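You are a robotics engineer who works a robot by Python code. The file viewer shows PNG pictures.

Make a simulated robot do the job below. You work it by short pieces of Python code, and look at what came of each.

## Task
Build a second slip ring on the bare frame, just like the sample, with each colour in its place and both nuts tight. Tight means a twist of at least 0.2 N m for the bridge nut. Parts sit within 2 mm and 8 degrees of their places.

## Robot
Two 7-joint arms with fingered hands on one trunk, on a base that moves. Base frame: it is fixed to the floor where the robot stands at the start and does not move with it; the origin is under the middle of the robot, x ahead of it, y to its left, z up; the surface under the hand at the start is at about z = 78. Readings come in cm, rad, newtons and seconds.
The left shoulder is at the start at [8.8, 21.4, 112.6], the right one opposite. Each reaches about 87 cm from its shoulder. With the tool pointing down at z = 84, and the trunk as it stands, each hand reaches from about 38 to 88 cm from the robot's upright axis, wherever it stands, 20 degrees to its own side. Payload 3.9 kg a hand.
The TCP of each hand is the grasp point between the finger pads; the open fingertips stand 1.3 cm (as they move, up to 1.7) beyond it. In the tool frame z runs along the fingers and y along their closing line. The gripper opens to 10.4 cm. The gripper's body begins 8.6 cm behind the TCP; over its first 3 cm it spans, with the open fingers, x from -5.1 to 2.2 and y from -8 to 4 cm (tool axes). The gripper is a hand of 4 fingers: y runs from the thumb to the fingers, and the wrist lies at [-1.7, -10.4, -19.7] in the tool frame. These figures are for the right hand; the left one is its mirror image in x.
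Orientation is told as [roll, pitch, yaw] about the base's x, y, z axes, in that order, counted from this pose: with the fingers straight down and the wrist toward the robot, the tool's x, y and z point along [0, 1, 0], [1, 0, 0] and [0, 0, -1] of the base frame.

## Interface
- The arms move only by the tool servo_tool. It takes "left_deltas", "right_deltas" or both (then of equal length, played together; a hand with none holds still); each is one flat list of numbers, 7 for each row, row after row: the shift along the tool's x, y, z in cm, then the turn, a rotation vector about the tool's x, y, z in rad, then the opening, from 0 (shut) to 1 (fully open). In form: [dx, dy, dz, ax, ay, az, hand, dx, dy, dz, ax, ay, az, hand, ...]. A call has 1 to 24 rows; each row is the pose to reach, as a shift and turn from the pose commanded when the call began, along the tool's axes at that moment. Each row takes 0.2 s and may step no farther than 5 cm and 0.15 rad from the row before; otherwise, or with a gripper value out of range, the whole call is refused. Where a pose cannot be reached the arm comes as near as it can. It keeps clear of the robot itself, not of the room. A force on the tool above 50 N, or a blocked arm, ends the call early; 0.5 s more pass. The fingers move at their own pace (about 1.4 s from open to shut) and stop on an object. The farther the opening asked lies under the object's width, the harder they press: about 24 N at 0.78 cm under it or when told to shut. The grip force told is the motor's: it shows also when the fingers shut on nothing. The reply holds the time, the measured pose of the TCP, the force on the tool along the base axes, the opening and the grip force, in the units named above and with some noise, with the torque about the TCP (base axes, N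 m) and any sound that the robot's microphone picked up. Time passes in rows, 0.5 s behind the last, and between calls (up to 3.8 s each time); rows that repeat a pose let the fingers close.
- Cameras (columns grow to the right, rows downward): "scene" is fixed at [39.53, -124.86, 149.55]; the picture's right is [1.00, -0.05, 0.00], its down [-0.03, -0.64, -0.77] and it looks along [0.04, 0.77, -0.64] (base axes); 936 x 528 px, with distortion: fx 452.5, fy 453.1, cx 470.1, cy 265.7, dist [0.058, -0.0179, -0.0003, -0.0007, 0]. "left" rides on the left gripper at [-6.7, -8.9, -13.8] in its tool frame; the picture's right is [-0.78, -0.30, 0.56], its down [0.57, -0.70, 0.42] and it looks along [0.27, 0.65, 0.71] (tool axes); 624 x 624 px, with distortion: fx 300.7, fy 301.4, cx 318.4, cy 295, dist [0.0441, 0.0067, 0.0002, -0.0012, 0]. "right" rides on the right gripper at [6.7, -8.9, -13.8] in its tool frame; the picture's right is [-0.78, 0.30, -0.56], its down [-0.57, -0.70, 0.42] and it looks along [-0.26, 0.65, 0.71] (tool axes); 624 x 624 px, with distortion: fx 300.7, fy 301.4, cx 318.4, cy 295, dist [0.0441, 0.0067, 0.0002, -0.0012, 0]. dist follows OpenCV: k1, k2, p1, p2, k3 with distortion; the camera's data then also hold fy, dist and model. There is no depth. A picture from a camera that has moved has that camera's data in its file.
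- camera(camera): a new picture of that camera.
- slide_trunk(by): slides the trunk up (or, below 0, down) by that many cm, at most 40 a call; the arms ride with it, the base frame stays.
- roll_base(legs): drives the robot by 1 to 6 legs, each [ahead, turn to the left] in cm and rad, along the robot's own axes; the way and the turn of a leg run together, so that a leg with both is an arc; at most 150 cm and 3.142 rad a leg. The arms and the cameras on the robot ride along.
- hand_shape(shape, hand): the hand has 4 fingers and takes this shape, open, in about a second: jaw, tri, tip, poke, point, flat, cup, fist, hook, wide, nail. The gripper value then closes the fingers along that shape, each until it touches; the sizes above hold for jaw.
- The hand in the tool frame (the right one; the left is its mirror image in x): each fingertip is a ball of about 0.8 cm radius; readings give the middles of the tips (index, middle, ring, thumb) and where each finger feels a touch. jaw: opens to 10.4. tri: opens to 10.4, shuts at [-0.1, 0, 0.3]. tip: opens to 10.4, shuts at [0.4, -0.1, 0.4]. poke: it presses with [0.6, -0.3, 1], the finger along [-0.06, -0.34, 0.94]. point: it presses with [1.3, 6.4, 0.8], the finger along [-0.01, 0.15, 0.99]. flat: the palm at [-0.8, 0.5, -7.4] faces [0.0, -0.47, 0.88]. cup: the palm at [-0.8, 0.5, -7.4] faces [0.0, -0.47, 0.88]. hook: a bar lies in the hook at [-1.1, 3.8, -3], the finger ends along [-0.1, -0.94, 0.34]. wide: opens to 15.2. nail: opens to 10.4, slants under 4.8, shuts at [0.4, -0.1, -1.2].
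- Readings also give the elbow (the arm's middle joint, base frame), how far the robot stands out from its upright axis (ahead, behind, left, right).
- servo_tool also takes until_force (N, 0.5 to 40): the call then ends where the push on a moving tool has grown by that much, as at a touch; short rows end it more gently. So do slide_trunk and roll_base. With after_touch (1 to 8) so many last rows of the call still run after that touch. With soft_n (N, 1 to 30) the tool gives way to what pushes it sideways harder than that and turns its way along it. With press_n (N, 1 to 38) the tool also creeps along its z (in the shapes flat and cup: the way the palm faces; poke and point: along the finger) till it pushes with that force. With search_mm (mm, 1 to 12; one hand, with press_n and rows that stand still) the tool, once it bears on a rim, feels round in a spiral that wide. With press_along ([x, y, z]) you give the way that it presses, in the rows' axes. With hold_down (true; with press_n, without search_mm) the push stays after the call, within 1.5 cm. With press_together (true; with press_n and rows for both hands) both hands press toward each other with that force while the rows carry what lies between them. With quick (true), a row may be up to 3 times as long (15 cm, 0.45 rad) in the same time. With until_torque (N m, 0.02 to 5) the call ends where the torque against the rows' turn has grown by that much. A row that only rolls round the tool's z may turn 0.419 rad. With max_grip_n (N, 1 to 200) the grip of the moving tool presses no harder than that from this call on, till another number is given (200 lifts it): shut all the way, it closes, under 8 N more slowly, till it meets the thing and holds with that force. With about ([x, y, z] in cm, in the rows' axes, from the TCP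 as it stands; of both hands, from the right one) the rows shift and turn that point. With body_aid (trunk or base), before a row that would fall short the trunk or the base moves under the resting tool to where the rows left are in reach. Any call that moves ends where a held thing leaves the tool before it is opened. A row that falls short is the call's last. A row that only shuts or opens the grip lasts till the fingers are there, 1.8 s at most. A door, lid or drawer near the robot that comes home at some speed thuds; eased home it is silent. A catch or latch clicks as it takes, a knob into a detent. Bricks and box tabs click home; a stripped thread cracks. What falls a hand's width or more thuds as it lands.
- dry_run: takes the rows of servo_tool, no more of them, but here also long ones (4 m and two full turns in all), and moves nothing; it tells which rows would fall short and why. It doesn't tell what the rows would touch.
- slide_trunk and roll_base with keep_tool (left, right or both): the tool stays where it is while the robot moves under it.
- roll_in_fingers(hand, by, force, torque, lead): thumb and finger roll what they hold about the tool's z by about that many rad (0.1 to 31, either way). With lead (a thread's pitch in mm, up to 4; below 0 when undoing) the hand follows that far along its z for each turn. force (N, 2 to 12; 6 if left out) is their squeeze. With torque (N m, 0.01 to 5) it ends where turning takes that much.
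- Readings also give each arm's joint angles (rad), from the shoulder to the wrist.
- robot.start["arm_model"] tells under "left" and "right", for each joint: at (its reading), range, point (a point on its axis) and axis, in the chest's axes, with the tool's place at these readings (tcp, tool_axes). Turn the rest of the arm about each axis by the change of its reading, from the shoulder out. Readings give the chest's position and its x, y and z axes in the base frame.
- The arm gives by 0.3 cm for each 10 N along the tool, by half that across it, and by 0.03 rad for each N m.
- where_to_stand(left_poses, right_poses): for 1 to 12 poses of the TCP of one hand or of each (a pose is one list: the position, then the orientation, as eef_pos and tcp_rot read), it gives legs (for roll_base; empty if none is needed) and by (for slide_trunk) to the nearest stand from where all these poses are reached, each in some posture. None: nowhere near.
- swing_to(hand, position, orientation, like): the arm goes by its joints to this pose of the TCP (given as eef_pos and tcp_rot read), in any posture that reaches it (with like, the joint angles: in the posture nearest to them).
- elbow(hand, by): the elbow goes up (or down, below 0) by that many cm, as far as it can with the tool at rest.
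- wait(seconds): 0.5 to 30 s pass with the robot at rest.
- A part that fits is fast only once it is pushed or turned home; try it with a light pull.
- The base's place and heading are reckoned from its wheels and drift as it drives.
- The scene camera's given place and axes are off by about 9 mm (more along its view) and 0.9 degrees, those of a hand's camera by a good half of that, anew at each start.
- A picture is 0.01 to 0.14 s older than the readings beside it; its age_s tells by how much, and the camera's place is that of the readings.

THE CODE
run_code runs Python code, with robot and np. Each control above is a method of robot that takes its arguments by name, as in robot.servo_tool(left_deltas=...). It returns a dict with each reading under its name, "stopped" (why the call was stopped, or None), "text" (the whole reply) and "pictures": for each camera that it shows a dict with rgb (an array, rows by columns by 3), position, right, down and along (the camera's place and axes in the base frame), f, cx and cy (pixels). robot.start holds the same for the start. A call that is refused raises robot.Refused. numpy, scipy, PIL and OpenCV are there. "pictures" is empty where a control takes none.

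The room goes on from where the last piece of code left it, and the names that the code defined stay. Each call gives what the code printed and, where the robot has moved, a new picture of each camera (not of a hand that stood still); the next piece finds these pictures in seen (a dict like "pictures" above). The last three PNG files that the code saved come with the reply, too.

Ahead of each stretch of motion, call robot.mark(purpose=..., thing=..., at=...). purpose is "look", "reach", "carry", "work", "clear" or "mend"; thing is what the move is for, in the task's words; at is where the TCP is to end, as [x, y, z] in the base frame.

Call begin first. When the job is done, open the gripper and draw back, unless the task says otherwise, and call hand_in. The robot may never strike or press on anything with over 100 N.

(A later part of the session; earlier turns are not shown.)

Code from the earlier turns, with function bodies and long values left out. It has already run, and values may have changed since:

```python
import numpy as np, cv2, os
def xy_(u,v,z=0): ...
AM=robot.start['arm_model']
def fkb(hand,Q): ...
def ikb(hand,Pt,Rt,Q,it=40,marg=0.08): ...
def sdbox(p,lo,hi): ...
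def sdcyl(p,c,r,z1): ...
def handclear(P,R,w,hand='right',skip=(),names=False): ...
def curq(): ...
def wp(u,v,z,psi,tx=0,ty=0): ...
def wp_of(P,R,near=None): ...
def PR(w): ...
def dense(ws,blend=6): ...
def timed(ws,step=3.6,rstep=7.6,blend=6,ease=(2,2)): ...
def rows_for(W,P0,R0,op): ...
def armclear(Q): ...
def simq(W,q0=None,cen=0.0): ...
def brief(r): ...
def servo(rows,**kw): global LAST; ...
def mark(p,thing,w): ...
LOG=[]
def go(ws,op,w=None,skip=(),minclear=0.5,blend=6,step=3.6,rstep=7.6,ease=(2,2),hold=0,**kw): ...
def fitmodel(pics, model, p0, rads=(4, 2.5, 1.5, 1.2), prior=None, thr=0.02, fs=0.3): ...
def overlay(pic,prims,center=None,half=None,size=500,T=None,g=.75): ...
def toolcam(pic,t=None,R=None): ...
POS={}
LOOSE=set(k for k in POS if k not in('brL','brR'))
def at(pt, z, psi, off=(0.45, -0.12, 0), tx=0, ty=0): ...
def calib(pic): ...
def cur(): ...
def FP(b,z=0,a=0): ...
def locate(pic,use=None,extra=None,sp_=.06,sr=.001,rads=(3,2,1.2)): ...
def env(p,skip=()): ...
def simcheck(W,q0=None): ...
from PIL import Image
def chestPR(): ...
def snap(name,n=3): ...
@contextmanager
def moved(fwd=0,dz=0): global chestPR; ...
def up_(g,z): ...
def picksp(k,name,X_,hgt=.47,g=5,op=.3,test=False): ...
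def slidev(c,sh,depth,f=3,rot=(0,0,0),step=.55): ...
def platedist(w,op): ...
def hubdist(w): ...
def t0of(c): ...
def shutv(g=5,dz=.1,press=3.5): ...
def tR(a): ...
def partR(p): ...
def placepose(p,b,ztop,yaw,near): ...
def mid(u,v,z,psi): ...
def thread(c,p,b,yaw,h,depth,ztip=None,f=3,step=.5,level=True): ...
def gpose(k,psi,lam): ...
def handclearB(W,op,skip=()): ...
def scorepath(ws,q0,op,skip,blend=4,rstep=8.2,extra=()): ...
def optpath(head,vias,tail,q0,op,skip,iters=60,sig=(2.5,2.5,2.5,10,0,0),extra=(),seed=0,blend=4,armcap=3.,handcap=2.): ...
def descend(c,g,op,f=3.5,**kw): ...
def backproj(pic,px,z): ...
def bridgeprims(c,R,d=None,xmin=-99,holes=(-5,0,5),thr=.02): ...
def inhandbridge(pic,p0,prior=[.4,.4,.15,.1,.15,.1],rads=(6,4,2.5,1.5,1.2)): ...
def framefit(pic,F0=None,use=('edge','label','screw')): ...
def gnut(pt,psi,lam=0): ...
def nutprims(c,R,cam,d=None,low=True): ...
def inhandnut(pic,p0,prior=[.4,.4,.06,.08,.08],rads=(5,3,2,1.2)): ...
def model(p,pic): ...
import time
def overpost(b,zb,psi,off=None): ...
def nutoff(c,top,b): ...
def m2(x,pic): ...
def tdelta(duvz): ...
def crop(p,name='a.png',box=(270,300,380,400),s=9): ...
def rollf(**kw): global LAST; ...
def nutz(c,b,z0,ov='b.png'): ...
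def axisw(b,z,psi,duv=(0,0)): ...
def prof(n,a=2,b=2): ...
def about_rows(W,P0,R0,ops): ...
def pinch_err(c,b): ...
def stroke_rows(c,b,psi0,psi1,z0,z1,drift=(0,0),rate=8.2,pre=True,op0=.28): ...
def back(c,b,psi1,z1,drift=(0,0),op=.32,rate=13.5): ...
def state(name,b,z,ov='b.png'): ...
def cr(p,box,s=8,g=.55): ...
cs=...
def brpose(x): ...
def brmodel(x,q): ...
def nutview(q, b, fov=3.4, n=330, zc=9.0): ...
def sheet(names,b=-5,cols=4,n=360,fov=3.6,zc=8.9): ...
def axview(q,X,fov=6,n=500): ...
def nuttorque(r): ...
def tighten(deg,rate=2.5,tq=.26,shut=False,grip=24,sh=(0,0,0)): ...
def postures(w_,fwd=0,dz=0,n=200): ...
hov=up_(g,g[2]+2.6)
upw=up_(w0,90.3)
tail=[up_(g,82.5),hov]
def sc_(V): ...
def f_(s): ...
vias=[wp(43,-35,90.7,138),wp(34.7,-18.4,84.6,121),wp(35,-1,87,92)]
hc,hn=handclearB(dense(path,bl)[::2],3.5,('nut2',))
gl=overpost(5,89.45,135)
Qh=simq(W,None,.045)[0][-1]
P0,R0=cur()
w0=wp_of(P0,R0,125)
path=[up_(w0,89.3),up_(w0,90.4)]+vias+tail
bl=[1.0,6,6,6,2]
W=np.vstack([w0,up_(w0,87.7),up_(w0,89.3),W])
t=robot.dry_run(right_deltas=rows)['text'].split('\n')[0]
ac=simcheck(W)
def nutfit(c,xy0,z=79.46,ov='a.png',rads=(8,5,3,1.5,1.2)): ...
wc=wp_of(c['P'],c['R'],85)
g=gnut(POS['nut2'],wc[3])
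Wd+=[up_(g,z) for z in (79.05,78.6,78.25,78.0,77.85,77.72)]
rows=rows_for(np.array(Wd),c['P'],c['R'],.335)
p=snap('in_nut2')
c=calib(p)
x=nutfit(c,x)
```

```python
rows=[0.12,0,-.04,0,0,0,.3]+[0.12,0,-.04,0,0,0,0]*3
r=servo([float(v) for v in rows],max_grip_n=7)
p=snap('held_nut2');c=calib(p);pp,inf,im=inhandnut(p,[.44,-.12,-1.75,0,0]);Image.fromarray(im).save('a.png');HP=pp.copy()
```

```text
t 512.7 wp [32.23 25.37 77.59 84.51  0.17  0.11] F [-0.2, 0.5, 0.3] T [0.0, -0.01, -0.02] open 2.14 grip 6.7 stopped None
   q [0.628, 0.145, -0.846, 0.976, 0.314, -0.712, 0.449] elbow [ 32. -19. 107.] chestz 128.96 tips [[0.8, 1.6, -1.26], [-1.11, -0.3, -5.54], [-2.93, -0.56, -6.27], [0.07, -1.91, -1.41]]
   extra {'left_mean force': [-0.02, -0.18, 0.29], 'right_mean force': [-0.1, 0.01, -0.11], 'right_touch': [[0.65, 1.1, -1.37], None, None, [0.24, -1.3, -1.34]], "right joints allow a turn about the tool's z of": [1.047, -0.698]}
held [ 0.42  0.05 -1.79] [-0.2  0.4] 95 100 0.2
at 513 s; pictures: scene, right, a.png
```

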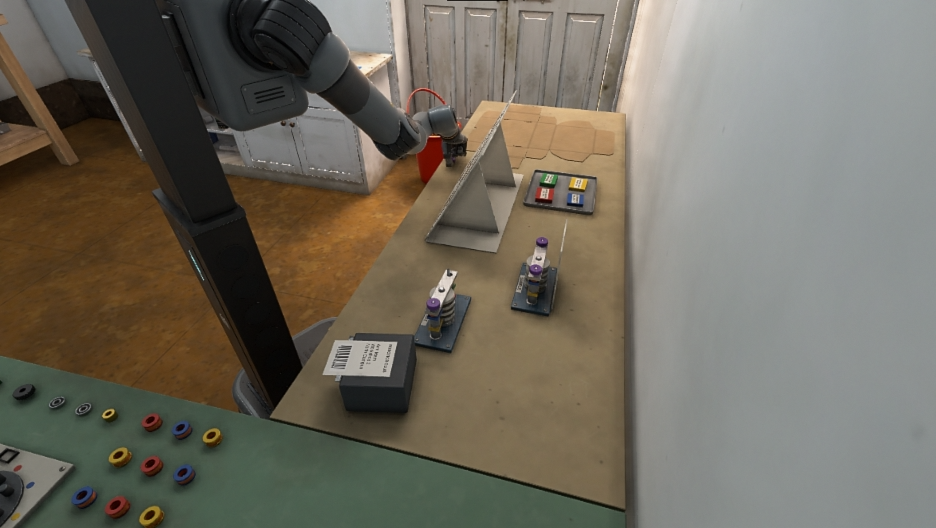

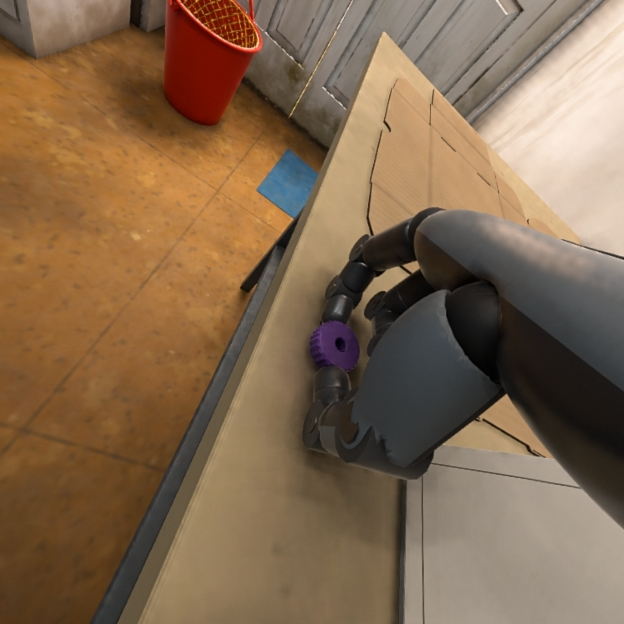

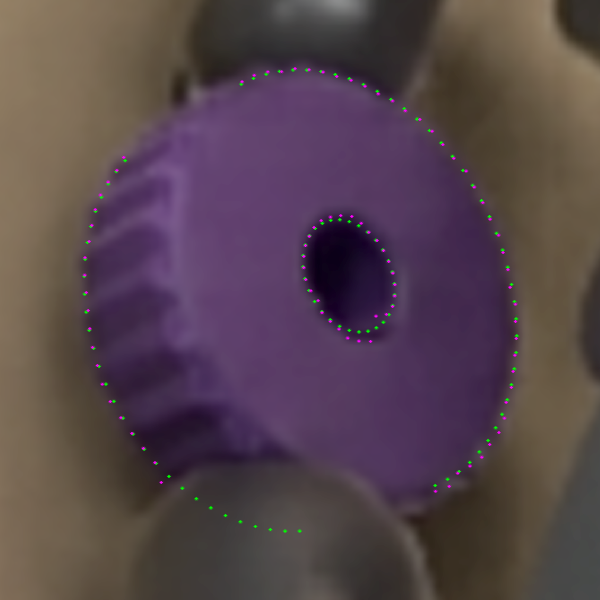

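```python
LOOSE.discard('nut2')
if 'env0' not in globals(): env0=env
def env(p,skip=()):
    o=env0(p,skip)
    if 'bridge' not in skip: o['bridge']=sdbox(p,(48.45,-51.75,86.3),(51.3,-38.8,87.1))
    if 'nutR' not in skip: o['nutR']=sdcyl(p,FP(-5),1.3,88.45)
    return o
gl=overpost(5,89.45,130)
ws=[wp_of(*cur(),85),up_(wp_of(*cur(),85),83),vias[2],vias[1],wp(43,-33,92,132),up_(gl,92),gl]
D=timed(ws,blend=5,ease=(0,0));Q,ok=simq(D,None,.045);qe=Q[-1];print(ok.all(),qe.round(2))
for psi0,psi1 in ((130,230),(130,40)):
    Wl=np.array([axisw(5,86.75,x) for x in np.linspace(psi0,psi1,11)])
    Q,ok=simq(Wl,qe,.045);cl,nm,sc,el=armclear(Q)
    for w_,q_,o_,c_,n_,s_ in zip(Wl,Q,ok,cl,nm,sc): print(round(w_[3]),q_.round(2),o_,round(c_,1),n_,round(s_,1),handclear(*PR(w_),3.2,names=True,skip=('bridge',)),handclear(*PR(w_),2.0,names=True,skip=('bridge',)),handclear(*PR(w_),3.2,names=True,skip=('bridge','frame','stack')),handclear(*PR(w_),2.0,names=True,skip=('frame','stack')))
```

```text
True [ 1.02  2.12 -2.08  1.89  2.83 -0.82 -2.32]
130 [ 1.32  2.07 -2.41  1.82  2.82 -0.79 -2.35] True 14.6 nutR 17.2 (np.float64(0.9), 'frame') (np.float64(0.6), 'frame') (np.float64(5.1), 'nutR') (np.float64(0.1), 'bridge')
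140 [ 1.31  2.03 -2.38  1.82  2.74 -0.85 -2.39] True 14.2 card 17.3 (np.float64(0.9), 'frame') (np.float64(0.6), 'frame') (np.float64(5.9), 'nutR') (np.float64(0.1), 'bridge')
150 [ 1.31  1.99 -2.35  1.83  2.64 -0.89 -2.43] True 13.2 card 17.4 (np.float64(0.9), 'frame') (np.float64(0.6), 'frame') (np.float64(6.7), 'nutR') (np.float64(0.1), 'bridge')
160 [ 1.3   1.97 -2.33  1.85  2.54 -0.94 -2.47] True 12.3 card 17.5 (np.float64(0.9), 'frame') (np.float64(0.6), 'frame') (np.float64(7.5), 'nutR') (np.float64(0.1), 'bridge')
170 [ 1.29  1.94 -2.3   1.87  2.43 -0.97 -2.51] True 11.2 sign 17.5 (np.float64(0.9), 'frame') (np.float64(0.6), 'frame') (np.float64(8.1), 'plate') (np.float64(0.1), 'bridge')
180 [ 1.28  1.93 -2.28  1.91  2.32 -1.01 -2.54] True 9.4 sign 17.5 (np.float64(0.9), 'frame') (np.float64(0.6), 'frame') (np.float64(7.8), 'nutR') (np.float64(0.1), 'bridge')
190 [ 1.28  1.91 -2.26  1.95  2.2  -1.04 -2.58] True 7.8 sign 17.5 (np.float64(0.9), 'frame') (np.float64(0.6), 'frame') (np.float64(7.3), 'nutR') (np.float64(0.1), 'bridge')
200 [ 1.27  1.9  -2.24  1.99  2.08 -1.07 -2.61] True 6.3 sign 17.5 (np.float64(0.9), 'frame') (np.float64(0.6), 'frame') (np.float64(6.6), 'nutR') (np.float64(0.1), 'bridge')
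210 [ 1.26  1.89 -2.23  2.05  1.96 -1.09 -2.64] True 5.2 sign 17.5 (np.float64(0.9), 'frame') (np.float64(0.6), 'frame') (np.float64(5.8), 'nutR') (np.float64(0.1), 'bridge')
220 [ 1.24  1.89 -2.22  2.1   1.83 -1.12 -2.68] True 4.6 sign 17.5 (np.float64(0.9), 'frame') (np.float64(0.6), 'frame') (np.float64(5.0), 'nutR') (np.float64(0.1), 'bridge')
230 [ 1.23  1.88 -2.22  2.15  1.69 -1.14 -2.71] True 4.7 sign 17.6 (np.float64(0.9), 'frame') (np.float64(0.6), 'frame') (np.float64(4.1), 'nutR') (np.float64(0.1), 'bridge')
130 [ 1.32  2.07 -2.41  1.82  2.82 -0.79 -2.35] True 14.6 nutR 17.2 (np.float64(0.9), 'frame') (np.float64(0.6), 'frame') (np.float64(5.1), 'nutR') (np.float64(0.1), 'bridge')
121 [ 1.43  2.14 -2.5   1.84  2.83 -0.74 -2.26] True 14.0 nutR 17.0 (np.float64(0.9), 'frame') (np.float64(0.6), 'frame') (np.float64(4.4), 'nutR') (np.float64(0.1), 'bridge')
112 [ 1.47  2.21 -2.54  1.86  2.83 -0.68 -2.17] True 13.6 nutR 16.8 (np.float64(0.9), 'frame') (np.float64(0.6), 'frame') (np.float64(3.8), 'nutR') (np.float64(0.1), 'bridge')
103 [ 1.47  2.28 -2.54  1.9   2.83 -0.6  -2.08] True 13.4 nutR 16.4 (np.float64(0.6), 'frame') (np.float64(0.6), 'frame') (np.float64(3.3), 'nutR') (np.float64(0.1), 'bridge')
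94 [ 1.47  2.34 -2.54  1.94  2.83 -0.52 -1.99] False 13.2 frame 16.1 (np.float64(0.2), 'frame') (np.float64(0.3), 'frame') (np.float64(3.0), 'nutR') (np.float64(0.1), 'bridge')
85 [ 1.46  2.4  -2.54  1.99  2.83 -0.43 -1.89] False 13.0 frame 15.7 (np.float64(0.1), 'frame') (np.float64(0.3), 'frame') (np.float64(2.9), 'nutR') (np.float64(0.1), 'bridge')
76 [ 1.45  2.45 -2.54  2.03  2.83 -0.33 -1.8 ] False 13.0 frame 15.4 (np.float64(0.2), 'frame') (np.float64(0.3), 'frame') (np.float64(3.0), 'nutR') (np.float64(0.1), 'bridge')
67 [ 1.44  2.49 -2.54  2.08  2.83 -0.22 -1.7 ] False 13.2 frame 15.1 (np.float64(0.4), 'frame') (np.float64(0.6), 'frame') (np.float64(3.3), 'nutR') (np.float64(0.1), 'bridge')
58 [ 1.42  2.51 -2.54  2.13  2.83 -0.1  -1.59] False 13.4 frame 14.8 (np.float64(0.8), 'stack') (np.float64(0.6), 'frame') (np.float64(3.8), 'nutR') (np.float64(0.1), 'bridge')
49 [ 1.4   2.53 -2.54  2.19  2.83  0.04 -1.48] False 13.8 nutR 14.7 (np.float64(0.9), 'frame') (np.float64(0.6), 'frame') (np.float64(4.4), 'nutR') (np.float64(0.1), 'bridge')
40 [ 1.25  2.37 -2.52  2.29  2.47  0.34 -0.91] True 13.7 nutR 15.7 (np.float64(0.9), 'frame') (np.float64(0.6), 'frame') (np.float64(5.1), 'nutR') (np.float64(0.1), 'bridge')
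at 513 s; pictures: none, as the robot has not moved
```

```python
D=timed(ws,blend=5,ease=(0,0));Q,ok=simq(D,None,.045);cl,nm,sc,el=armclear(Q)
for a in zip(D,Q,cl,nm,sc,el): print(a[0][:4].round(1),a[1].round(2),round(a[2],1),a[3],round(a[4],1),a[5].round(0))
print(robot.dry_run(right_deltas=rows_for(D,*cur(),0))['text'])
print(AM['right'].keys(),AM['right']['at'],np.round(AM['right']['axis'],2),np.round(AM['right']['point'],1))
```

```text
[32.2 24.6 81.1 84.6] [ 0.6   0.21 -0.82  1.15  0.32 -0.82  0.45] 9.5 sign 6.4 [ 33. -20. 107.]
[32.5 22.  83.3 85.4] [ 0.52  0.3  -0.8   1.36  0.32 -0.91  0.44] 8.6 sign 7.3 [ 35. -23. 106.]
[32.9 18.6 84.  86.3] [ 0.43  0.38 -0.79  1.53  0.32 -0.96  0.43] 7.6 sign 8.2 [ 36. -27. 105.]
[33.2 15.2 84.5 87.3] [ 0.34  0.46 -0.78  1.68  0.33 -0.98  0.41] 7.6 sign 9.1 [ 37. -30. 105.]
[33.6 11.7 85.1 88.3] [ 0.26  0.54 -0.76  1.81  0.33 -0.99  0.4 ] 8.0 sign 10.2 [ 38. -34. 105.]
[34.   8.3 85.6 89.3] [ 0.17  0.63 -0.73  1.93  0.35 -0.99  0.38] 9.0 strut 11.3 [ 38. -37. 105.]
[34.4  4.8 86.1 90.3] [ 0.08  0.71 -0.7   2.04  0.36 -0.98  0.36] 9.1 sign 12.4 [ 39. -40. 106.]
[34.7  1.4 86.5 91.8] [-0.01  0.8  -0.67  2.14  0.39 -0.94  0.34] 8.7 sign 13.5 [ 39. -44. 108.]
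[34.9 -2.1 86.6 94.9] [-0.11  0.9  -0.63  2.22  0.44 -0.88  0.28] 8.1 sign 14.6 [ 40. -47. 110.]
[34.9 -5.6 86.4 99.7] [-0.2   1.02 -0.6   2.28  0.52 -0.78  0.19] 7.2 sign 14.2 [ 41. -50. 113.]
[ 34.9  -9.1  85.9 105.5] [-0.28  1.16 -0.58  2.32  0.62 -0.66  0.08] 6.2 sign 13.7 [ 42. -52. 116.]
[ 34.8 -12.6  85.4 111.3] [-0.35  1.3  -0.57  2.35  0.72 -0.53 -0.04] 5.3 sign 13.8 [ 43. -53. 120.]
[ 34.9 -16.1  85.1 116.9] [-0.41  1.46 -0.57  2.38  0.84 -0.39 -0.17] 5.3 sign 14.4 [ 44. -53. 125.]
[ 35.7 -19.5  85.5 121.2] [-0.44  1.67 -0.6   2.4   1.   -0.22 -0.31] 6.1 sign 15.9 [ 46. -52. 130.]
[ 37.  -22.5  86.7 124.1] [-0.17  1.9  -0.84  2.45  1.62 -0.09 -0.82] 7.5 sign 17.9 [ 47. -49. 136.]
[ 38.6 -25.3  88.1 126.2] [ 0.12  2.   -1.03  2.39  2.56 -0.23 -1.7 ] 8.0 sign 17.4 [ 46. -48. 139.]
[ 40.2 -28.1  89.5 128.3] [ 0.21  2.09 -1.14  2.33  2.83 -0.37 -2.01] 8.2 sign 17.0 [ 45. -48. 141.]
[ 41.9 -30.8  90.8 130.2] [ 0.45  2.16 -1.41  2.3   2.83 -0.5  -2.1 ] 10.2 sign 16.6 [ 43. -50. 143.]
[ 43.9 -33.6  91.7 131.2] [ 0.58  2.2  -1.56  2.23  2.83 -0.61 -2.17] 12.5 sign 16.4 [ 42. -51. 143.]
[ 46.3 -36.1  92.  131.1] [ 0.68  2.22 -1.68  2.14  2.83 -0.71 -2.22] 14.9 sign 16.3 [ 42. -51. 143.]
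[ 48.8 -38.5  91.6 130.4] [ 0.8   2.2  -1.82  2.02  2.83 -0.8  -2.27] 17.4 sign 16.5 [ 42. -52. 142.]
[ 50.2 -39.9  89.  130. ] [ 1.02  2.12 -2.08  1.89  2.83 -0.82 -2.32] 16.7 card 17.0 [ 43. -52. 140.]
every row is in reach
right fingertips at the last pose, as now bent (base frame): [[34.8, -52.0, 90.0], [37.4, -52.9, 94.3], [39.2, -52.5, 94.9], [37.0, -54.8, 90.1]]
dict_keys(['at', 'range', 'point', 'axis', 'slides', 'tcp', 'tool_axes']) [-0.04712, 1.15104, 0.81996, 2.25723, 1.37864, -1.83172, 0.36041] [[ 0.   -0.96  0.3 ]
 [-1.    0.01  0.04]
 [-0.03 -0.91 -0.41]
 [-0.71 -0.27  0.66]
 [ 0.57  0.34  0.75]
 [ 0.28 -0.94  0.21]
 [ 0.6  -0.   -0.8 ]] [[  7.  -15.3   0. ]
 [  6.9 -22.3   0. ]
 [  6.6 -30.2  -3.5]
 [  8.1 -49.6  -9.8]
 [ 15.5 -48.6  -1.4]
 [ 30.4 -46.4  17.3]
 [ 33.7 -46.4  12.9]]
at 513 s; pictures: scene
```

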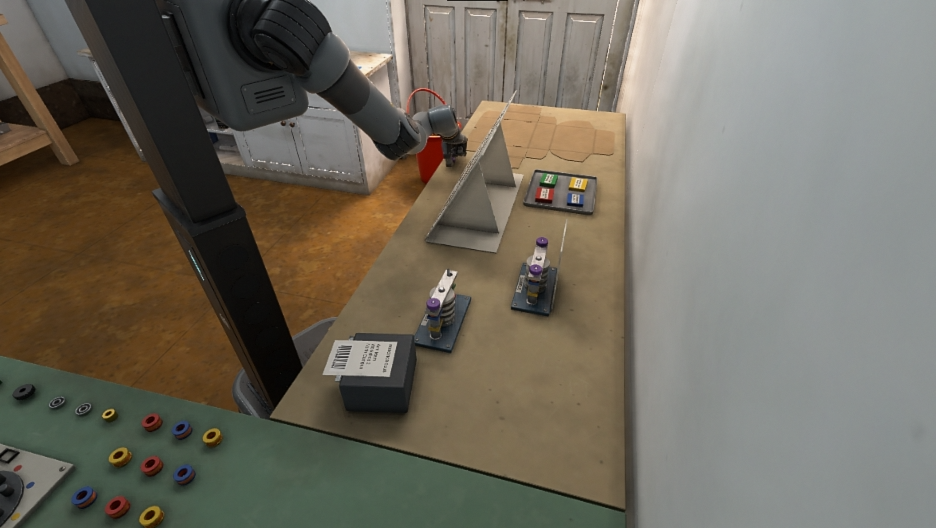

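```python
wcur=wp_of(*cur(),85)
def carry_eval(VV,dz,psi_end=135,q0=None,full=False):
    s0=wcur+np.r_[0,0,dz,0,0,0];gl=overpost(5,89.45,psi_end)
    ws=[s0]+([up_(wcur,83)] if dz<4 else [])+list(VV)+[up_(gl,92),gl]
    with moved(0,dz):
        D=timed(ws,blend=5,ease=(0,0));Q,ok=simq(D,q0,.045);cl,nm,sc,el=armclear(Q)
    Dd=dense(ws,5)[::3];Dd=Dd[(np.linalg.norm(Dd[:,:3]-gl[:3],axis=1)>5)];hc,hn=handclearB(Dd,2.0,('table',))
    o=dict(n=len(D),nok=int((~ok).sum()),arm=round(float(cl.min()),1),hand=round(float(hc.min()),1),self=round(float(sc.min()),1),j4=round(float(Q[:,3].max()),2),j2=round(float(Q[:,1].max()),2),q=Q[-1].round(2))
    return (o,D,Q,el) if full else o
base=[vias[2],vias[1],wp(43,-33,92,132)]
for dz in (0,5,8,12,16):
    print(dz,carry_eval(np.array(base),dz))
    print('  low psi',carry_eval(np.array([wp(34,0,87,60),wp(36,-20,87,70),wp(43,-33,92,100)]),dz))
    print('  hi psi',carry_eval(np.array([wp(33,0,86,120),wp(33.5,-20,86,150),wp(43,-33,92,150)]),dz))
```

```text
0 {'n': 22, 'nok': 0, 'arm': 5.3, 'hand': 2.9, 'self': 6.4, 'j4': 2.45, 'j2': 2.21, 'q': array([ 0.87,  2.09, -1.93,  1.89,  2.83, -0.84, -2.37])}
  low psi {'n': 23, 'nok': 2, 'arm': 8.6, 'hand': 1.6, 'self': 6.3, 'j4': 2.48, 'j2': 1.06, 'q': array([-0.91,  0.83,  0.59,  1.98,  1.74, -1.49, -1.71])}
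  hi psi {'n': 22, 'nok': 0, 'arm': 3.1, 'hand': 3.1, 'self': 6.4, 'j4': 2.39, 'j2': 2.17, 'q': array([ 0.87,  2.09, -1.93,  1.89,  2.83, -0.84, -2.37])}
5 {'n': 21, 'nok': 0, 'arm': 5.3, 'hand': 2.9, 'self': 6.5, 'j4': 2.31, 'j2': 2.04, 'q': array([ 0.77,  1.9 , -2.25,  1.74,  0.11,  0.79,  0.17])}
  low psi {'n': 22, 'nok': 0, 'arm': 11.0, 'hand': 1.6, 'self': 6.2, 'j4': 2.28, 'j2': 1.3, 'q': array([-0.87,  0.99,  0.28,  1.49, -1.23,  1.29,  0.97])}
  hi psi {'n': 21, 'nok': 1, 'arm': 3.1, 'hand': 3.1, 'self': 6.8, 'j4': 2.28, 'j2': 2.01, 'q': array([ 1.41,  1.97, -2.54,  1.8 ,  2.83, -0.76, -2.42])}
8 {'n': 21, 'nok': 0, 'arm': 5.3, 'hand': 2.9, 'self': 6.5, 'j4': 2.2, 'j2': 1.93, 'q': array([ 0.69,  1.8 , -2.22,  1.68,  0.23,  0.77,  0.09])}
  low psi {'n': 22, 'nok': 0, 'arm': 12.2, 'hand': 1.6, 'self': 6.1, 'j4': 2.18, 'j2': 1.31, 'q': array([-0.83,  1.08,  0.11,  1.42, -1.11,  1.17,  0.89])}
  hi psi {'n': 21, 'nok': 0, 'arm': 3.1, 'hand': 3.1, 'self': 6.7, 'j4': 2.2, 'j2': 1.91, 'q': array([-0.78,  1.66, -0.22,  1.7 ,  2.63, -0.8 , -2.25])}
12 {'n': 21, 'nok': 0, 'arm': 5.3, 'hand': 2.9, 'self': 6.4, 'j4': 2.05, 'j2': 1.79, 'q': array([ 0.46,  1.67, -2.02,  1.57,  0.29,  0.76,  0.05])}
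  low psi {'n': 22, 'nok': 0, 'arm': 12.4, 'hand': 1.6, 'self': 6.0, 'j4': 2.03, 'j2': 1.51, 'q': array([-0.62,  1.44, -0.56,  1.4 , -0.46,  0.87,  0.55])}
  hi psi {'n': 21, 'nok': 0, 'arm': 3.1, 'hand': 3.1, 'self': 6.6, 'j4': 2.07, 'j2': 1.77, 'q': array([-0.19,  1.65, -0.92,  1.58,  2.8 , -0.76, -2.41])}
16 {'n': 21, 'nok': 0, 'arm': 5.3, 'hand': 2.9, 'self': 6.3, 'j4': 1.89, 'j2': 1.67, 'q': array([ 0.3 ,  1.54, -1.87,  1.43,  0.3 ,  0.77,  0.05])}
  low psi {'n': 22, 'nok': 0, 'arm': 12.1, 'hand': 1.6, 'self': 5.9, 'j4': 1.87, 'j2': 1.38, 'q': array([-0.49,  1.31, -0.65,  1.24, -0.53,  0.89,  0.55])}
  hi psi {'n': 21, 'nok': 0, 'arm': 3.1, 'hand': 3.1, 'self': 6.5, 'j4': 1.93, 'j2': 1.63, 'q': array([-0.17,  1.51, -0.91,  1.45,  2.69, -0.78, -2.39])}
at 513 s; pictures: none, as the robot has not moved
```

```python
def fc(o): return min(o['arm'],5)+1.5*min(o['hand'],2.8)-3*o['nok']-.3*o['n']-40*max(0,o['j4']-2.40)+.7*min(o['self'],5)-8*max(0,o['j2']-.85)
VV=np.array([wp(34,3,86,55),wp(35.5,-20,86,95),wp(43,-33,92,120)]);b=carry_eval(VV,0);print(b)
rg_=np.random.default_rng(2);t0=time.time()
for i in range(500):
    VV2=VV+rg_.normal(size=VV.shape)*np.array([1.5,2.5,1.5,9,0,0])*(1-.7*i/500)*(rg_.random((3,1))<.6);VV2[:,2]=np.maximum(VV2[:,2],82.5);VV2[:,0]=np.maximum(VV2[:,0],32);s=carry_eval(VV2,0)
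    if fc(s)>fc(b): VV,b=VV2,s
    if time.time()-t0>110: break
print(i,VV.round(1),b)
o_,D,Q,el=carry_eval(VV,0,full=True)
for a in zip(D,Q,el): print(a[0][:4].round(1),a[1].round(2),a[2].round(0))
```

```text
{'n': 22, 'nok': 0, 'arm': 8.9, 'hand': 2.5, 'self': 6.3, 'j4': 2.4, 'j2': 1.49, 'q': array([-0.98,  1.  ,  0.43,  1.6 , -1.21,  1.35,  1.04])}
391 [[ 35.6   1.   86.7  92.    0.    0. ]
 [ 33.  -23.4  83.7  85.8   0.    0. ]
 [ 44.3 -31.6  91.6 106.4   0.    0. ]] {'n': 23, 'nok': 0, 'arm': 7.4, 'hand': 3.2, 'self': 6.4, 'j4': 2.4, 'j2': 1.1, 'q': array([-0.96,  0.97,  0.44,  1.6 , -1.24,  1.37,  1.05])}
[32.2 24.6 81.2 84.6] [ 0.6   0.21 -0.82  1.16  0.32 -0.82  0.44] [ 33. -20. 107.]
[32.6 22.  83.4 85.5] [ 0.52  0.3  -0.8   1.36  0.33 -0.91  0.43] [ 35. -23. 106.]
[33.1 18.5 84.  86.5] [ 0.43  0.39 -0.79  1.53  0.33 -0.95  0.42] [ 36. -27. 105.]
[33.6 15.  84.6 87.6] [ 0.34  0.47 -0.77  1.68  0.34 -0.98  0.4 ] [ 37. -30. 105.]
[34.1 11.6 85.1 88.7] [ 0.26  0.56 -0.75  1.81  0.35 -0.98  0.38] [ 38. -34. 105.]
[34.6  8.1 85.6 89.8] [ 0.17  0.64 -0.73  1.93  0.37 -0.98  0.36] [ 39. -37. 106.]
[35.1  4.6 86.1 90.9] [ 0.08  0.73 -0.69  2.04  0.39 -0.96  0.34] [ 39. -41. 107.]
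[35.3  1.1 86.3 91.3] [-0.02  0.81 -0.66  2.13  0.4  -0.93  0.33] [ 40. -44. 108.]
[35.2 -2.5 86.2 91.1] [-0.14  0.87 -0.62  2.21  0.37 -0.89  0.34] [ 39. -48. 109.]
[34.9 -6.  85.8 90.3] [-0.27  0.92 -0.59  2.28  0.32 -0.83  0.35] [ 38. -51. 111.]
[34.5 -9.5 85.4 89.4] [-0.42  0.96 -0.54  2.33  0.27 -0.77  0.36] [ 37. -54. 113.]
[ 34.1 -13.   85.   88.5] [-0.57  0.99 -0.5   2.36  0.21 -0.69  0.37] [ 35. -57. 115.]
[ 33.8 -16.5  84.5  87.6] [-0.72  1.01 -0.44  2.38  0.15 -0.6   0.38] [ 34. -59. 117.]
[ 33.5 -20.   84.2  86.9] [-0.87  1.02 -0.38  2.39  0.11 -0.51  0.37] [ 32. -61. 120.]
[ 34.3 -23.4  84.6  88.2] [-1.02  1.1  -0.28  2.4   0.13 -0.38  0.36] [ 32. -63. 124.]
[ 36.4 -25.8  86.1  92. ] [-1.12  1.06  0.11  2.16 -1.64  0.38  2.19] [ 31. -63. 125.]
[ 38.9 -27.6  87.8  96.5] [-1.12  0.84  0.27  2.13 -1.55  0.67  1.94] [ 26. -64. 122.]
[ 41.4 -29.5  89.6 101.1] [-1.12  0.82  0.37  2.09 -1.45  0.82  1.79] [ 26. -64. 122.]
[ 43.8 -31.7  90.9 107.2] [-1.12  0.84  0.45  2.01 -1.34  0.96  1.64] [ 26. -64. 123.]
[ 45.9 -34.   91.6 114.7] [-1.09  0.87  0.5   1.92 -1.27  1.1   1.48] [ 28. -64. 123.]
[ 47.6 -36.2  91.8 122.2] [-1.07  0.91  0.52  1.82 -1.24  1.22  1.33] [ 29. -64. 123.]
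[ 49.1 -38.3  91.5 129.7] [-1.03  0.95  0.51  1.72 -1.22  1.33  1.18] [ 30. -63. 123.]
[ 50.2 -39.9  89.  135. ] [-0.96  0.97  0.44  1.6  -1.24  1.37  1.05] [ 32. -62. 122.]
at 513 s; pictures: none, as the robot has not moved
```

```python
def selfmotion(w_,q0,steps=40,ds=.04):
    cc,Rc=chestPR();P,R=PR(w_);Pt=((P-cc)@Rc)[None];Rt=(Rc.T@R)[None];out=[]
    for sg in (-1,1):
        q=np.array(q0)[None];prev=None;L=[]
        for k in range(steps):
            P_,R_2,pts,axs=fkb('right',q);J=np.concatenate([np.cross(axs,P_[:,None]-pts)/30,axs],2)[0].T
            nv=np.linalg.svd(J)[2][-1]
            nv=nv*(np.sign(nv@prev) if prev is not None else sg*np.sign(nv[1]));prev=nv
            q,ok,_,_=ikb('right',Pt,Rt,q+ds*nv,8,.03)
            if not ok[0]: break
            L.append(q[0])
        out+=L[::-1]+[np.array(q0)] if sg<0 else L
    return np.array(out)
for A_ in (wp(35,2,87,90),wp(35,-4,86.6,96)):
    ws=[wcur,up_(wcur,83),A_];D=timed(ws,blend=4,ease=(0,0));qa=simq(D,None,.045)[0][-1]
    Qs=selfmotion(A_,qa,30,.05);cl,nm,sc,el=armclear(Qs);print('station',A_[:4],qa.round(2),armclear(qa)[3].round(1))
    for q_,c_,s_,e_ in list(zip(Qs,cl,sc,el))[:33:3]:
        gl=overpost(5,89.45,135);ws2=[A_,vias[1],wp(43,-33,92,134),up_(gl,92),gl]
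        s=scorepath(ws2,q_,2.0,('table',),blend=5)
        print('  ',q_.round(2),round(c_,1),round(s_,1),e_.round(1),'->',s['q'],s['ok'],s['j4'][1],s['arm'])
```

```text
station [35.  2. 87. 90.] [ 0.    0.78 -0.66  2.13  0.37 -0.97  0.36] [[ 39.3 -43.3 107.4]]
   [-0.22 -0.19 -0.19  2.06  0.09 -1.31 -0.52] 9.0 -1.4 [ 15.  -35.1 101. ] -> [-0.68  0.52  0.71  2.    1.47 -1.83 -1.7 ] True 2.4 5.2
   [-0.22 -0.09 -0.23  2.07  0.14 -1.29 -0.44] 9.0 1.0 [ 17.2 -36.7 100.6] -> [-0.73  0.58  0.68  2.    1.53 -1.76 -1.69] True 2.4 5.2
   [-0.21  0.01 -0.27  2.08  0.18 -1.27 -0.35] 9.0 3.5 [ 19.6 -38.2 100.4] -> [-0.78  0.64  0.65  1.99  1.59 -1.68 -1.69] True 2.4 5.2
   [-0.2   0.12 -0.32  2.09  0.22 -1.24 -0.26] 9.0 5.0 [ 22.1 -39.5 100.5] -> [-0.84  0.72  0.63  1.99  1.65 -1.6  -1.7 ] True 2.4 5.2
   [-0.19  0.22 -0.36  2.1   0.25 -1.21 -0.17] 9.0 6.4 [ 24.7 -40.7 100.8] -> [-0.89  0.8   0.6   1.99  1.72 -1.52 -1.71] True 2.4 5.2
   [-0.17  0.32 -0.4   2.1   0.28 -1.18 -0.08] 9.0 7.7 [ 27.3 -41.6 101.4] -> [-0.95  0.89  0.58  1.98  1.79 -1.43 -1.72] True 2.4 5.2
   [-0.14  0.42 -0.45  2.11  0.31 -1.14  0.01] 9.0 9.0 [ 29.9 -42.4 102.2] -> [-1.02  0.99  0.56  1.97  1.88 -1.34 -1.75] True 2.4 5.2
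   [-0.12  0.51 -0.49  2.12  0.33 -1.1   0.1 ] 9.0 10.3 [ 32.4 -42.9 103.3] -> [-1.02  0.99  0.56  1.97  1.88 -1.33 -1.75] True 2.41 5.2
   [-0.08  0.61 -0.55  2.12  0.35 -1.06  0.19] 9.0 11.4 [ 34.8 -43.3 104.5] -> [-1.02  0.99  0.56  1.97  1.88 -1.33 -1.75] True 2.41 5.2
   [-0.04  0.7  -0.6   2.13  0.37 -1.01  0.27] 9.0 12.4 [ 37.2 -43.4 105.9] -> [ 0.87  2.09 -1.93  1.89  2.83 -0.84 -2.37] True 2.43 5.2
   [ 0.    0.78 -0.66  2.13  0.37 -0.97  0.36] 9.0 13.3 [ 39.3 -43.3 107.4] -> [ 0.87  2.09 -1.93  1.89  2.83 -0.84 -2.37] True 2.45 5.2
station [35.  -4.  86.6 96. ] [-0.16  0.96 -0.61  2.26  0.46 -0.84  0.26] [[ 40.3 -48.8 111.2]]
   [-0.37 -0.02 -0.19  2.21  0.29 -1.33 -0.6 ] 7.8 2.5 [ 16.4 -41.4 101.2] -> [-0.72  0.56  0.69  2.    1.52 -1.77 -1.69] True 2.4 5.2
   [-0.37  0.08 -0.22  2.22  0.33 -1.29 -0.51] 7.8 4.5 [ 18.8 -43.1 101.3] -> [-0.77  0.63  0.66  2.    1.57 -1.7  -1.69] True 2.4 5.2
   [-0.36  0.19 -0.26  2.23  0.36 -1.25 -0.43] 7.8 5.9 [ 21.3 -44.7 101.6] -> [-0.82  0.7   0.63  1.99  1.63 -1.62 -1.69] True 2.4 5.2
   [-0.35  0.29 -0.29  2.23  0.4  -1.2  -0.34] 7.8 7.4 [ 23.8 -46.  102.2] -> [-0.88  0.78  0.61  1.99  1.7  -1.54 -1.7 ] True 2.4 5.2
   [-0.34  0.39 -0.33  2.24  0.42 -1.15 -0.26] 7.8 8.7 [ 26.4 -47.1 103. ] -> [-0.93  0.86  0.59  1.98  1.77 -1.46 -1.72] True 2.41 5.2
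   [-0.32  0.5  -0.37  2.24  0.44 -1.1  -0.17] 7.8 10.1 [ 28.9 -48.  104. ] -> [-0.99  0.94  0.57  1.97  1.84 -1.38 -1.73] True 2.41 5.2
   [-0.3   0.6  -0.41  2.25  0.46 -1.05 -0.09] 7.8 11.3 [ 31.5 -48.6 105.2] -> [-1.02  0.99  0.56  1.97  1.88 -1.34 -1.75] True 2.41 5.2
   [-0.27  0.69 -0.45  2.25  0.47 -1.    0.  ] 7.8 12.5 [ 33.9 -49.  106.5] -> [-1.02  0.99  0.56  1.97  1.88 -1.34 -1.75] True 2.4 5.2
   [-0.24  0.79 -0.5   2.25  0.47 -0.94  0.09] 7.8 13.4 [ 36.2 -49.1 108. ] -> [-1.02  0.99  0.56  1.97  1.88 -1.34 -1.75] True 2.41 5.2
   [-0.21  0.88 -0.55  2.26  0.47 -0.89  0.17] 7.8 13.9 [ 38.3 -49.  109.6] -> [ 0.87  2.09 -1.93  1.89  2.83 -0.84 -2.37] True 2.42 5.2
   [-0.16  0.96 -0.61  2.26  0.46 -0.84  0.26] 7.8 14.4 [ 40.3 -48.8 111.2] -> [ 0.87  2.09 -1.93  1.89  2.83 -0.84 -2.37] True 2.43 5.2
at 513 s; pictures: none, as the robot has not moved
```

```python
A_=wp(35,2,87,90);gl=overpost(5,89.45,132)
mark('carry','second nut to the left post',gl)
wcur=wp_of(*cur(),85)
r=go([up_(wcur,83.5),A_],0,w=2.1,skip=('table',),blend=[3.5],ease=(3,2),step=3.0)
p=snap('carry_nut2');pp,inf,im=inhandnut(p,HP);Image.fromarray(im).save('a.png')
ws2=[wp_of(*cur(),90),vias[1],wp(43,-33,92,132),up_(gl,92),gl];print(scorepath(ws2,curq(),2.0,('table',),blend=5),armclear(curq()))
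```

```text
rows 12 clear (np.float64(3.2), 'sign') every row is in reach arm (7.2, 'strut', True, array([ 0.  ,  0.78, -0.66,  2.13,  0.37, -0.97,  0.36]))
t 515.5 wp [35.11  1.93 86.79 90.07 -0.57 -0.23] F [0.4, -0.1, 0.6] T [0.05, 0.0, 0.0] open 1.96 grip 7.5 stopped None
   q [0.014, 0.813, -0.696, 2.138, 0.354, -0.942, 0.408] elbow [ 40. -43. 108.] chestz 129.04 tips [[0.88, 1.62, -1.16], [-1.06, -0.24, -5.71], [-2.96, -0.54, -6.51], [0.14, -1.91, -1.23]]
   extra {'right_touch': [[0.68, 1.11, -1.19], None, None, [0.26, -1.32, -1.33]], "right joints allow a turn about the tool's z of": [1.92, -3.84]}
   arm clear [np.float64(9.24460605486134), 'sign']
held [ 0.46  0.06 -1.74] [2.5 0.7] 96 100 0.23
{'n': 14, 'ok': True, 'nok': 0, 'arm': 5.2, 'an': 'sign', 'hand': 1.4, 'hn': 'frame', 'q': array([ 0.97,  2.11, -2.03,  1.89,  2.83, -0.83, -2.34]), 'j4': (np.float64(1.89), np.float64(2.46)), 'soft': 6.685792608437844, 'self': 13.884727822214206} (array([9.24460605]), ['sign'], array([13.63123026]), array([[ 40.01803573, -43.33397506, 108.02976182]]))
at 516 s; pictures: scene, right, a.png
```

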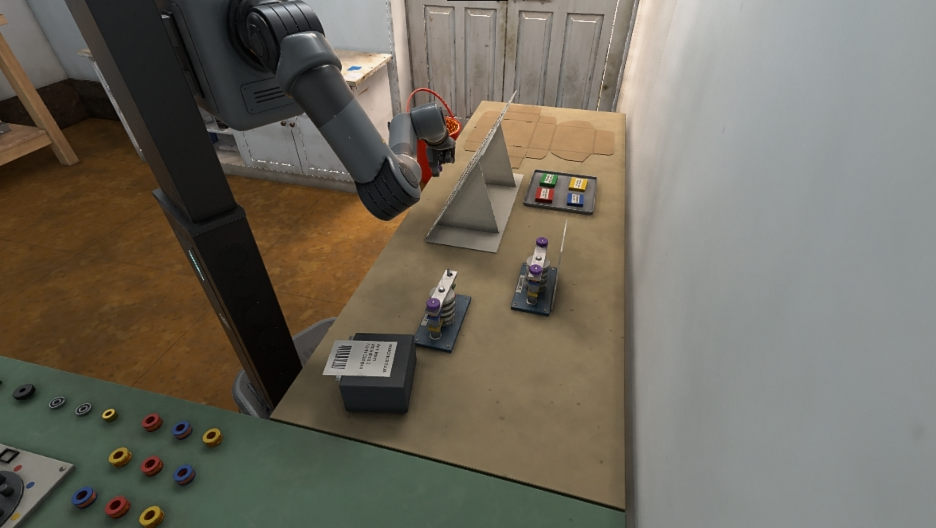

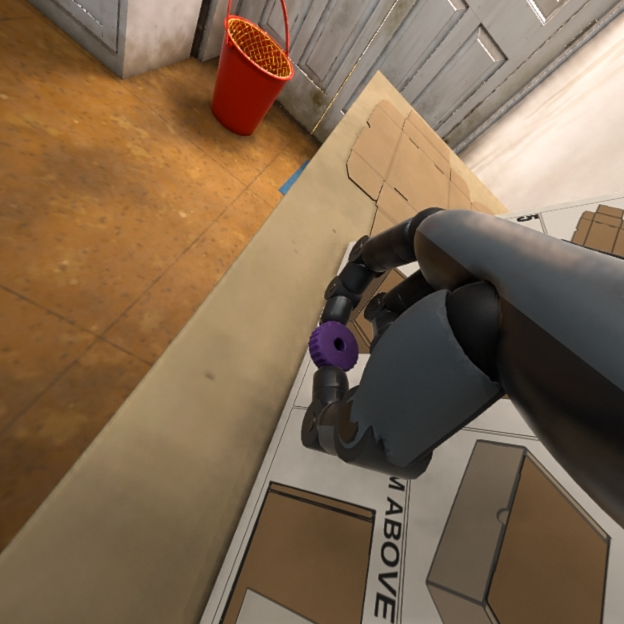

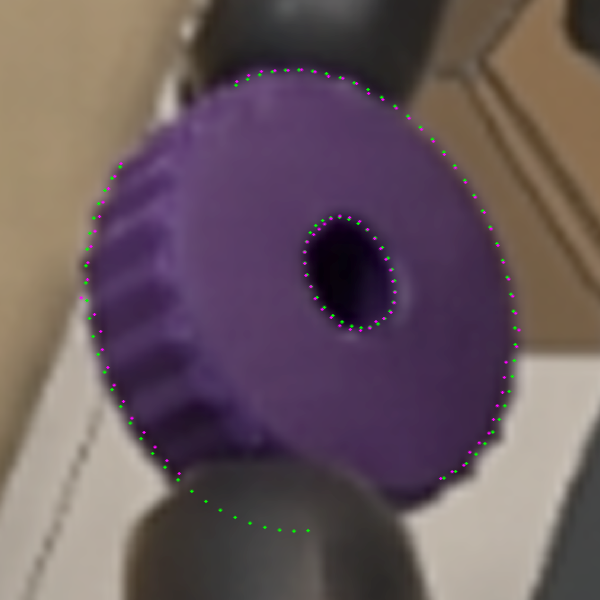

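```python
r=robot.elbow(hand='right',by=-6.8);LAST=r;LOG.append({k:v for k,v in r.items() if k!='pictures'});brief(r)
gl=overpost(5,89.5,132,off=(0.46,0.03,-0.4))
ws2=[wp(34.7,-18.4,85,121),wp(43,-33,92,132),up_(gl,92.2),gl]
s=scorepath([wp_of(*cur(),90)]+ws2,curq(),2.0,('table',),blend=5);print(s)
if s['ok'] and s['q'][1]<1.0 and s['q'][5]<-1.3 and s['j4'][1]<2.44:
    r=go(ws2,0,w=2.0,blend=[6,6,2.0],ease=(2,3),step=3.2)
    p=snap('nut2_hover');c=locate(p);cs['nut2_hover']=c;pp,inf,im=inhandnut(p,HP)
    Image.fromarray(im).save('a.png');Image.fromarray(c['ov']((300,330),220,900)).save('b.png')
    print(wp_of(c['P'],c['R'],128).round(2))
    x,inf=fitmodel([toolcam(p)],m2,np.array([.45,0,0,.335,1.27]),rads=(4,2.5,1.5,1.2),prior=np.array([.3,.3,.1,.1,.1]));print(x.round(3))
    nutoff(c,(x[0],x[1],-1.8),5);nutoff(c,pp[:3].round(2),5)
```

```text
t 516.9 wp [35.06  2.09 86.72 90.07 -0.46 -0.23] F [1.1, -0.3, 0.0] T [0.01, -0.02, -0.01] open 1.98 grip 6.7 stopped None
   q [-0.173, 0.333, -0.415, 2.108, 0.278, -1.155, -0.063] elbow [ 28. -42. 101.] chestz 129.04 tips [[0.88, 1.62, -1.16], [-1.06, -0.24, -5.71], [-2.96, -0.54, -6.51], [0.14, -1.91, -1.23]]
   extra {'right_touch': [[0.68, 1.13, -1.27], None, None, [0.25, -1.27, -1.31]]}
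{'n': 14, 'ok': True, 'nok': 0, 'arm': 5.3, 'an': 'sign', 'hand': 1.5, 'hn': 'frame', 'q': array([-0.97,  0.89,  0.59,  1.98,  1.81, -1.39, -1.69]), 'j4': (np.float64(1.98), np.float64(2.41)), 'soft': 6.715569522120848, 'self': 9.14921660728757}
rows 19 clear (np.float64(1.5), 'frame') every row is in reach arm (5.2, 'sign', True, array([-0.96,  0.87,  0.59,  1.98,  1.79, -1.41, -1.69]))
t 521.0 wp [ 50.49 -40.09  89.23 131.89   0.29   0.63] F [-0.2, 0.0, -0.4] T [0.03, -0.01, -0.02] open 1.97 grip 7.1 stopped None
   q [-0.86, 0.717, 0.644, 2.011, 1.663, -1.578, -1.648] elbow [ 28. -62. 116.] chestz 128.97 tips [[0.88, 1.62, -1.16], [-1.06, -0.24, -5.71], [-2.96, -0.54, -6.51], [0.14, -1.91, -1.23]]
   extra {'right_touch': [[0.65, 1.05, -1.23], None, None, [0.28, -1.38, -1.3]], "right joints allow a turn about the tool's z of": [1.92, -2.443]}
   arm clear [np.float64(17.323482639138454), 'nutR']
locate nut2_hover [ 0.2   0.05 -0.07] [0.0005 0.0006 0.0005] 143 0.21
held [ 0.47 -0.03 -1.78] [2.5 3.3] 95 100 0.27
[ 50.5  -40.04  89.3  131.94   0.2    0.55]
[ 0.491 -0.029 -0.     0.354  1.205]
top (np.float64(0.49099258140941576), np.float64(-0.029485099732070096), -1.8) -> off top [ 0.23 -0.1   2.5 ] bottom [ 0.22 -0.11  1.1 ]
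top [ 0.47 -0.03 -1.78] -> off top [ 0.24 -0.08  2.48] bottom [ 0.23 -0.1   1.08]
at 521 s; pictures: scene, right, a.png, b.png
```

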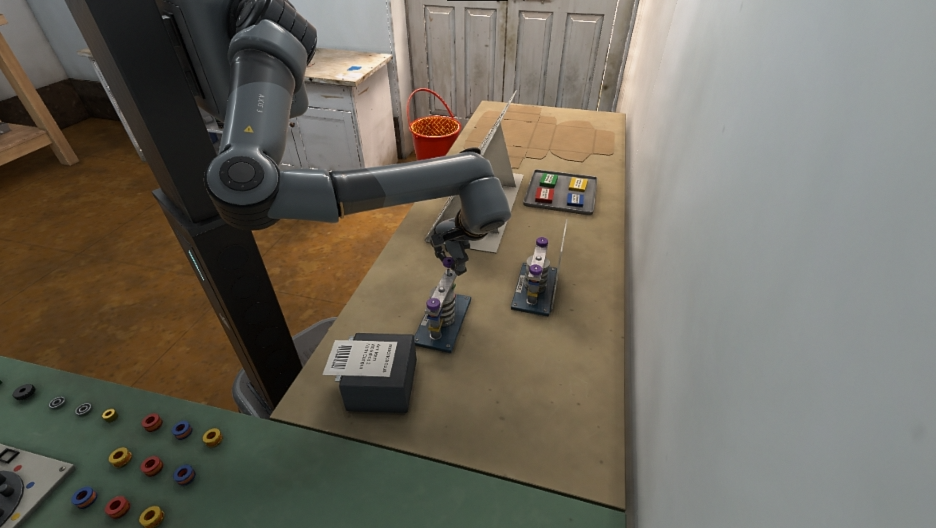

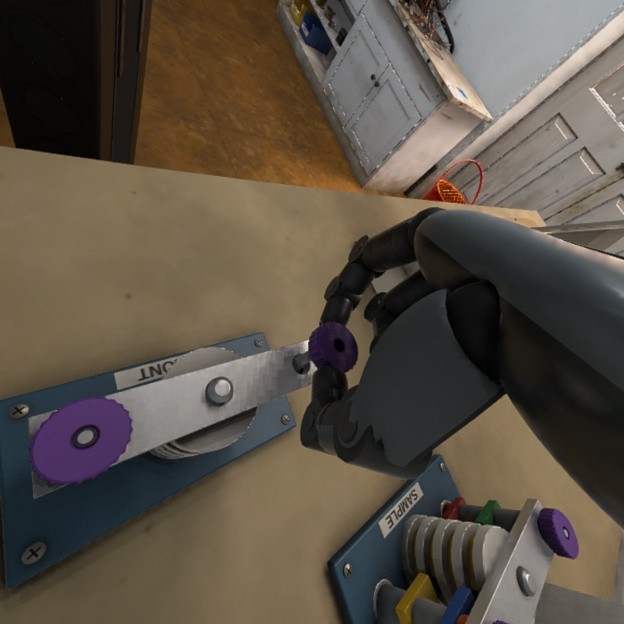

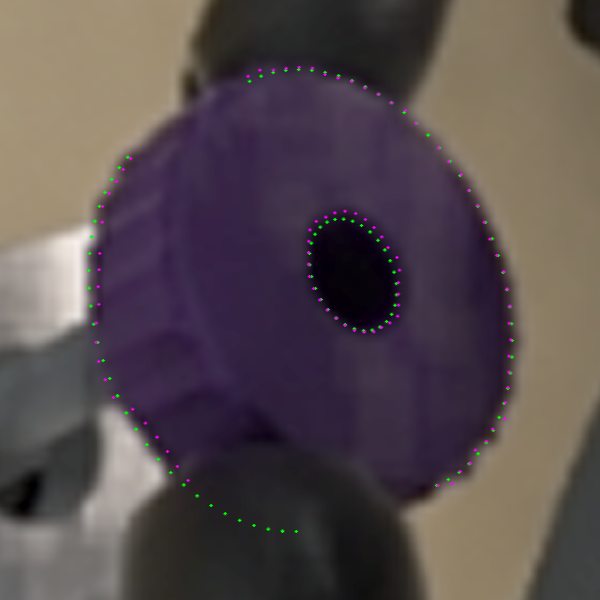

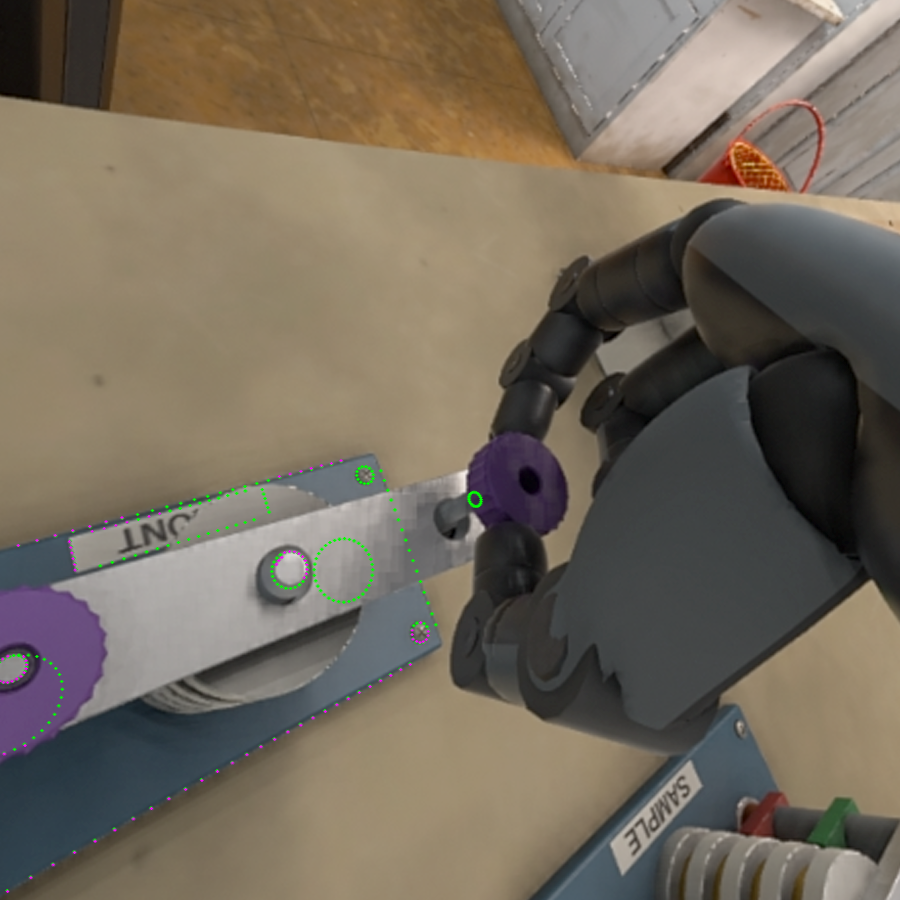

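```python
wc=wp_of(c['P'],c['R'],132);gq=at(FP(5),0,wc[3],(0.48,-0.03,0))
Wd=[wc+(gq-wc)*.65];Wd[0][2]=wc[2]-.25
Wd+=[up_(gq,z) for z in (88.75,88.45,88.25,88.05,87.85,87.65,87.5,87.35,87.25,87.15,87.05,86.95)]
rows=rows_for(np.array(Wd),c['P'],c['R'],0);print(robot.dry_run(right_deltas=rows)['text'].split('\n')[0])
r=servo(rows,until_force=2.0)
p,c,w,x=state('nut2_on',5,88.9);cs['nut2_on']=c;pp,inf,im=inhandnut(p,HP);nutoff(c,(0.48,-0.03,-1.8),5);crop(p)
```

```text
every row is in reach
t 524.1 wp [ 50.19 -39.91  87.13 131.89   0.    -0.29] F [-0.8, -0.3, -0.8] T [0.0, -0.02, 0.01] open 1.97 grip 7.3 stopped stopped in row 13 (right hand): the force on the tool changed by as much as was asked; the commanded pose now lies on the row's line, as far along as the tool got
   q [-0.845, 0.698, 0.597, 1.981, 1.628, -1.543, -1.686] elbow [ 27. -61. 115.] chestz 128.97 tips [[0.88, 1.62, -1.16], [-1.06, -0.24, -5.71], [-2.96, -0.54, -6.51], [-0.01, -1.87, -1.25]]
   extra {'right_touch': [[0.66, 1.07, -1.24], None, None, [0.2, -1.3, -1.32]], "right joints allow a turn about the tool's z of": [1.745, -6.283], 'stopped in row 13 (right hand)': "the force on the tool changed by as much as was asked; the commanded pose now lies on the row's line, as far along as the tool got"}
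locate nut2_on [-0.04  0.05 -0.  ] [ 0.0001  0.0001 -0.0001] 29 0.28
   true [ 49.97 -39.9   87.23 131.87   0.03  -0.26] pinch err [-0.24 -0.02]
nut top [-0.288  0.019 88.933] 82 100 0.26
held [ 0.5  -0.08 -1.77] [1.9 2.5] 87 100 0.24
top (0.48, -0.03, -1.8) -> off top [-0.31  0.03  0.42] bottom [-0.3   0.03 -0.98]
at 524 s; pictures: scene, right, b.png, a.png
```

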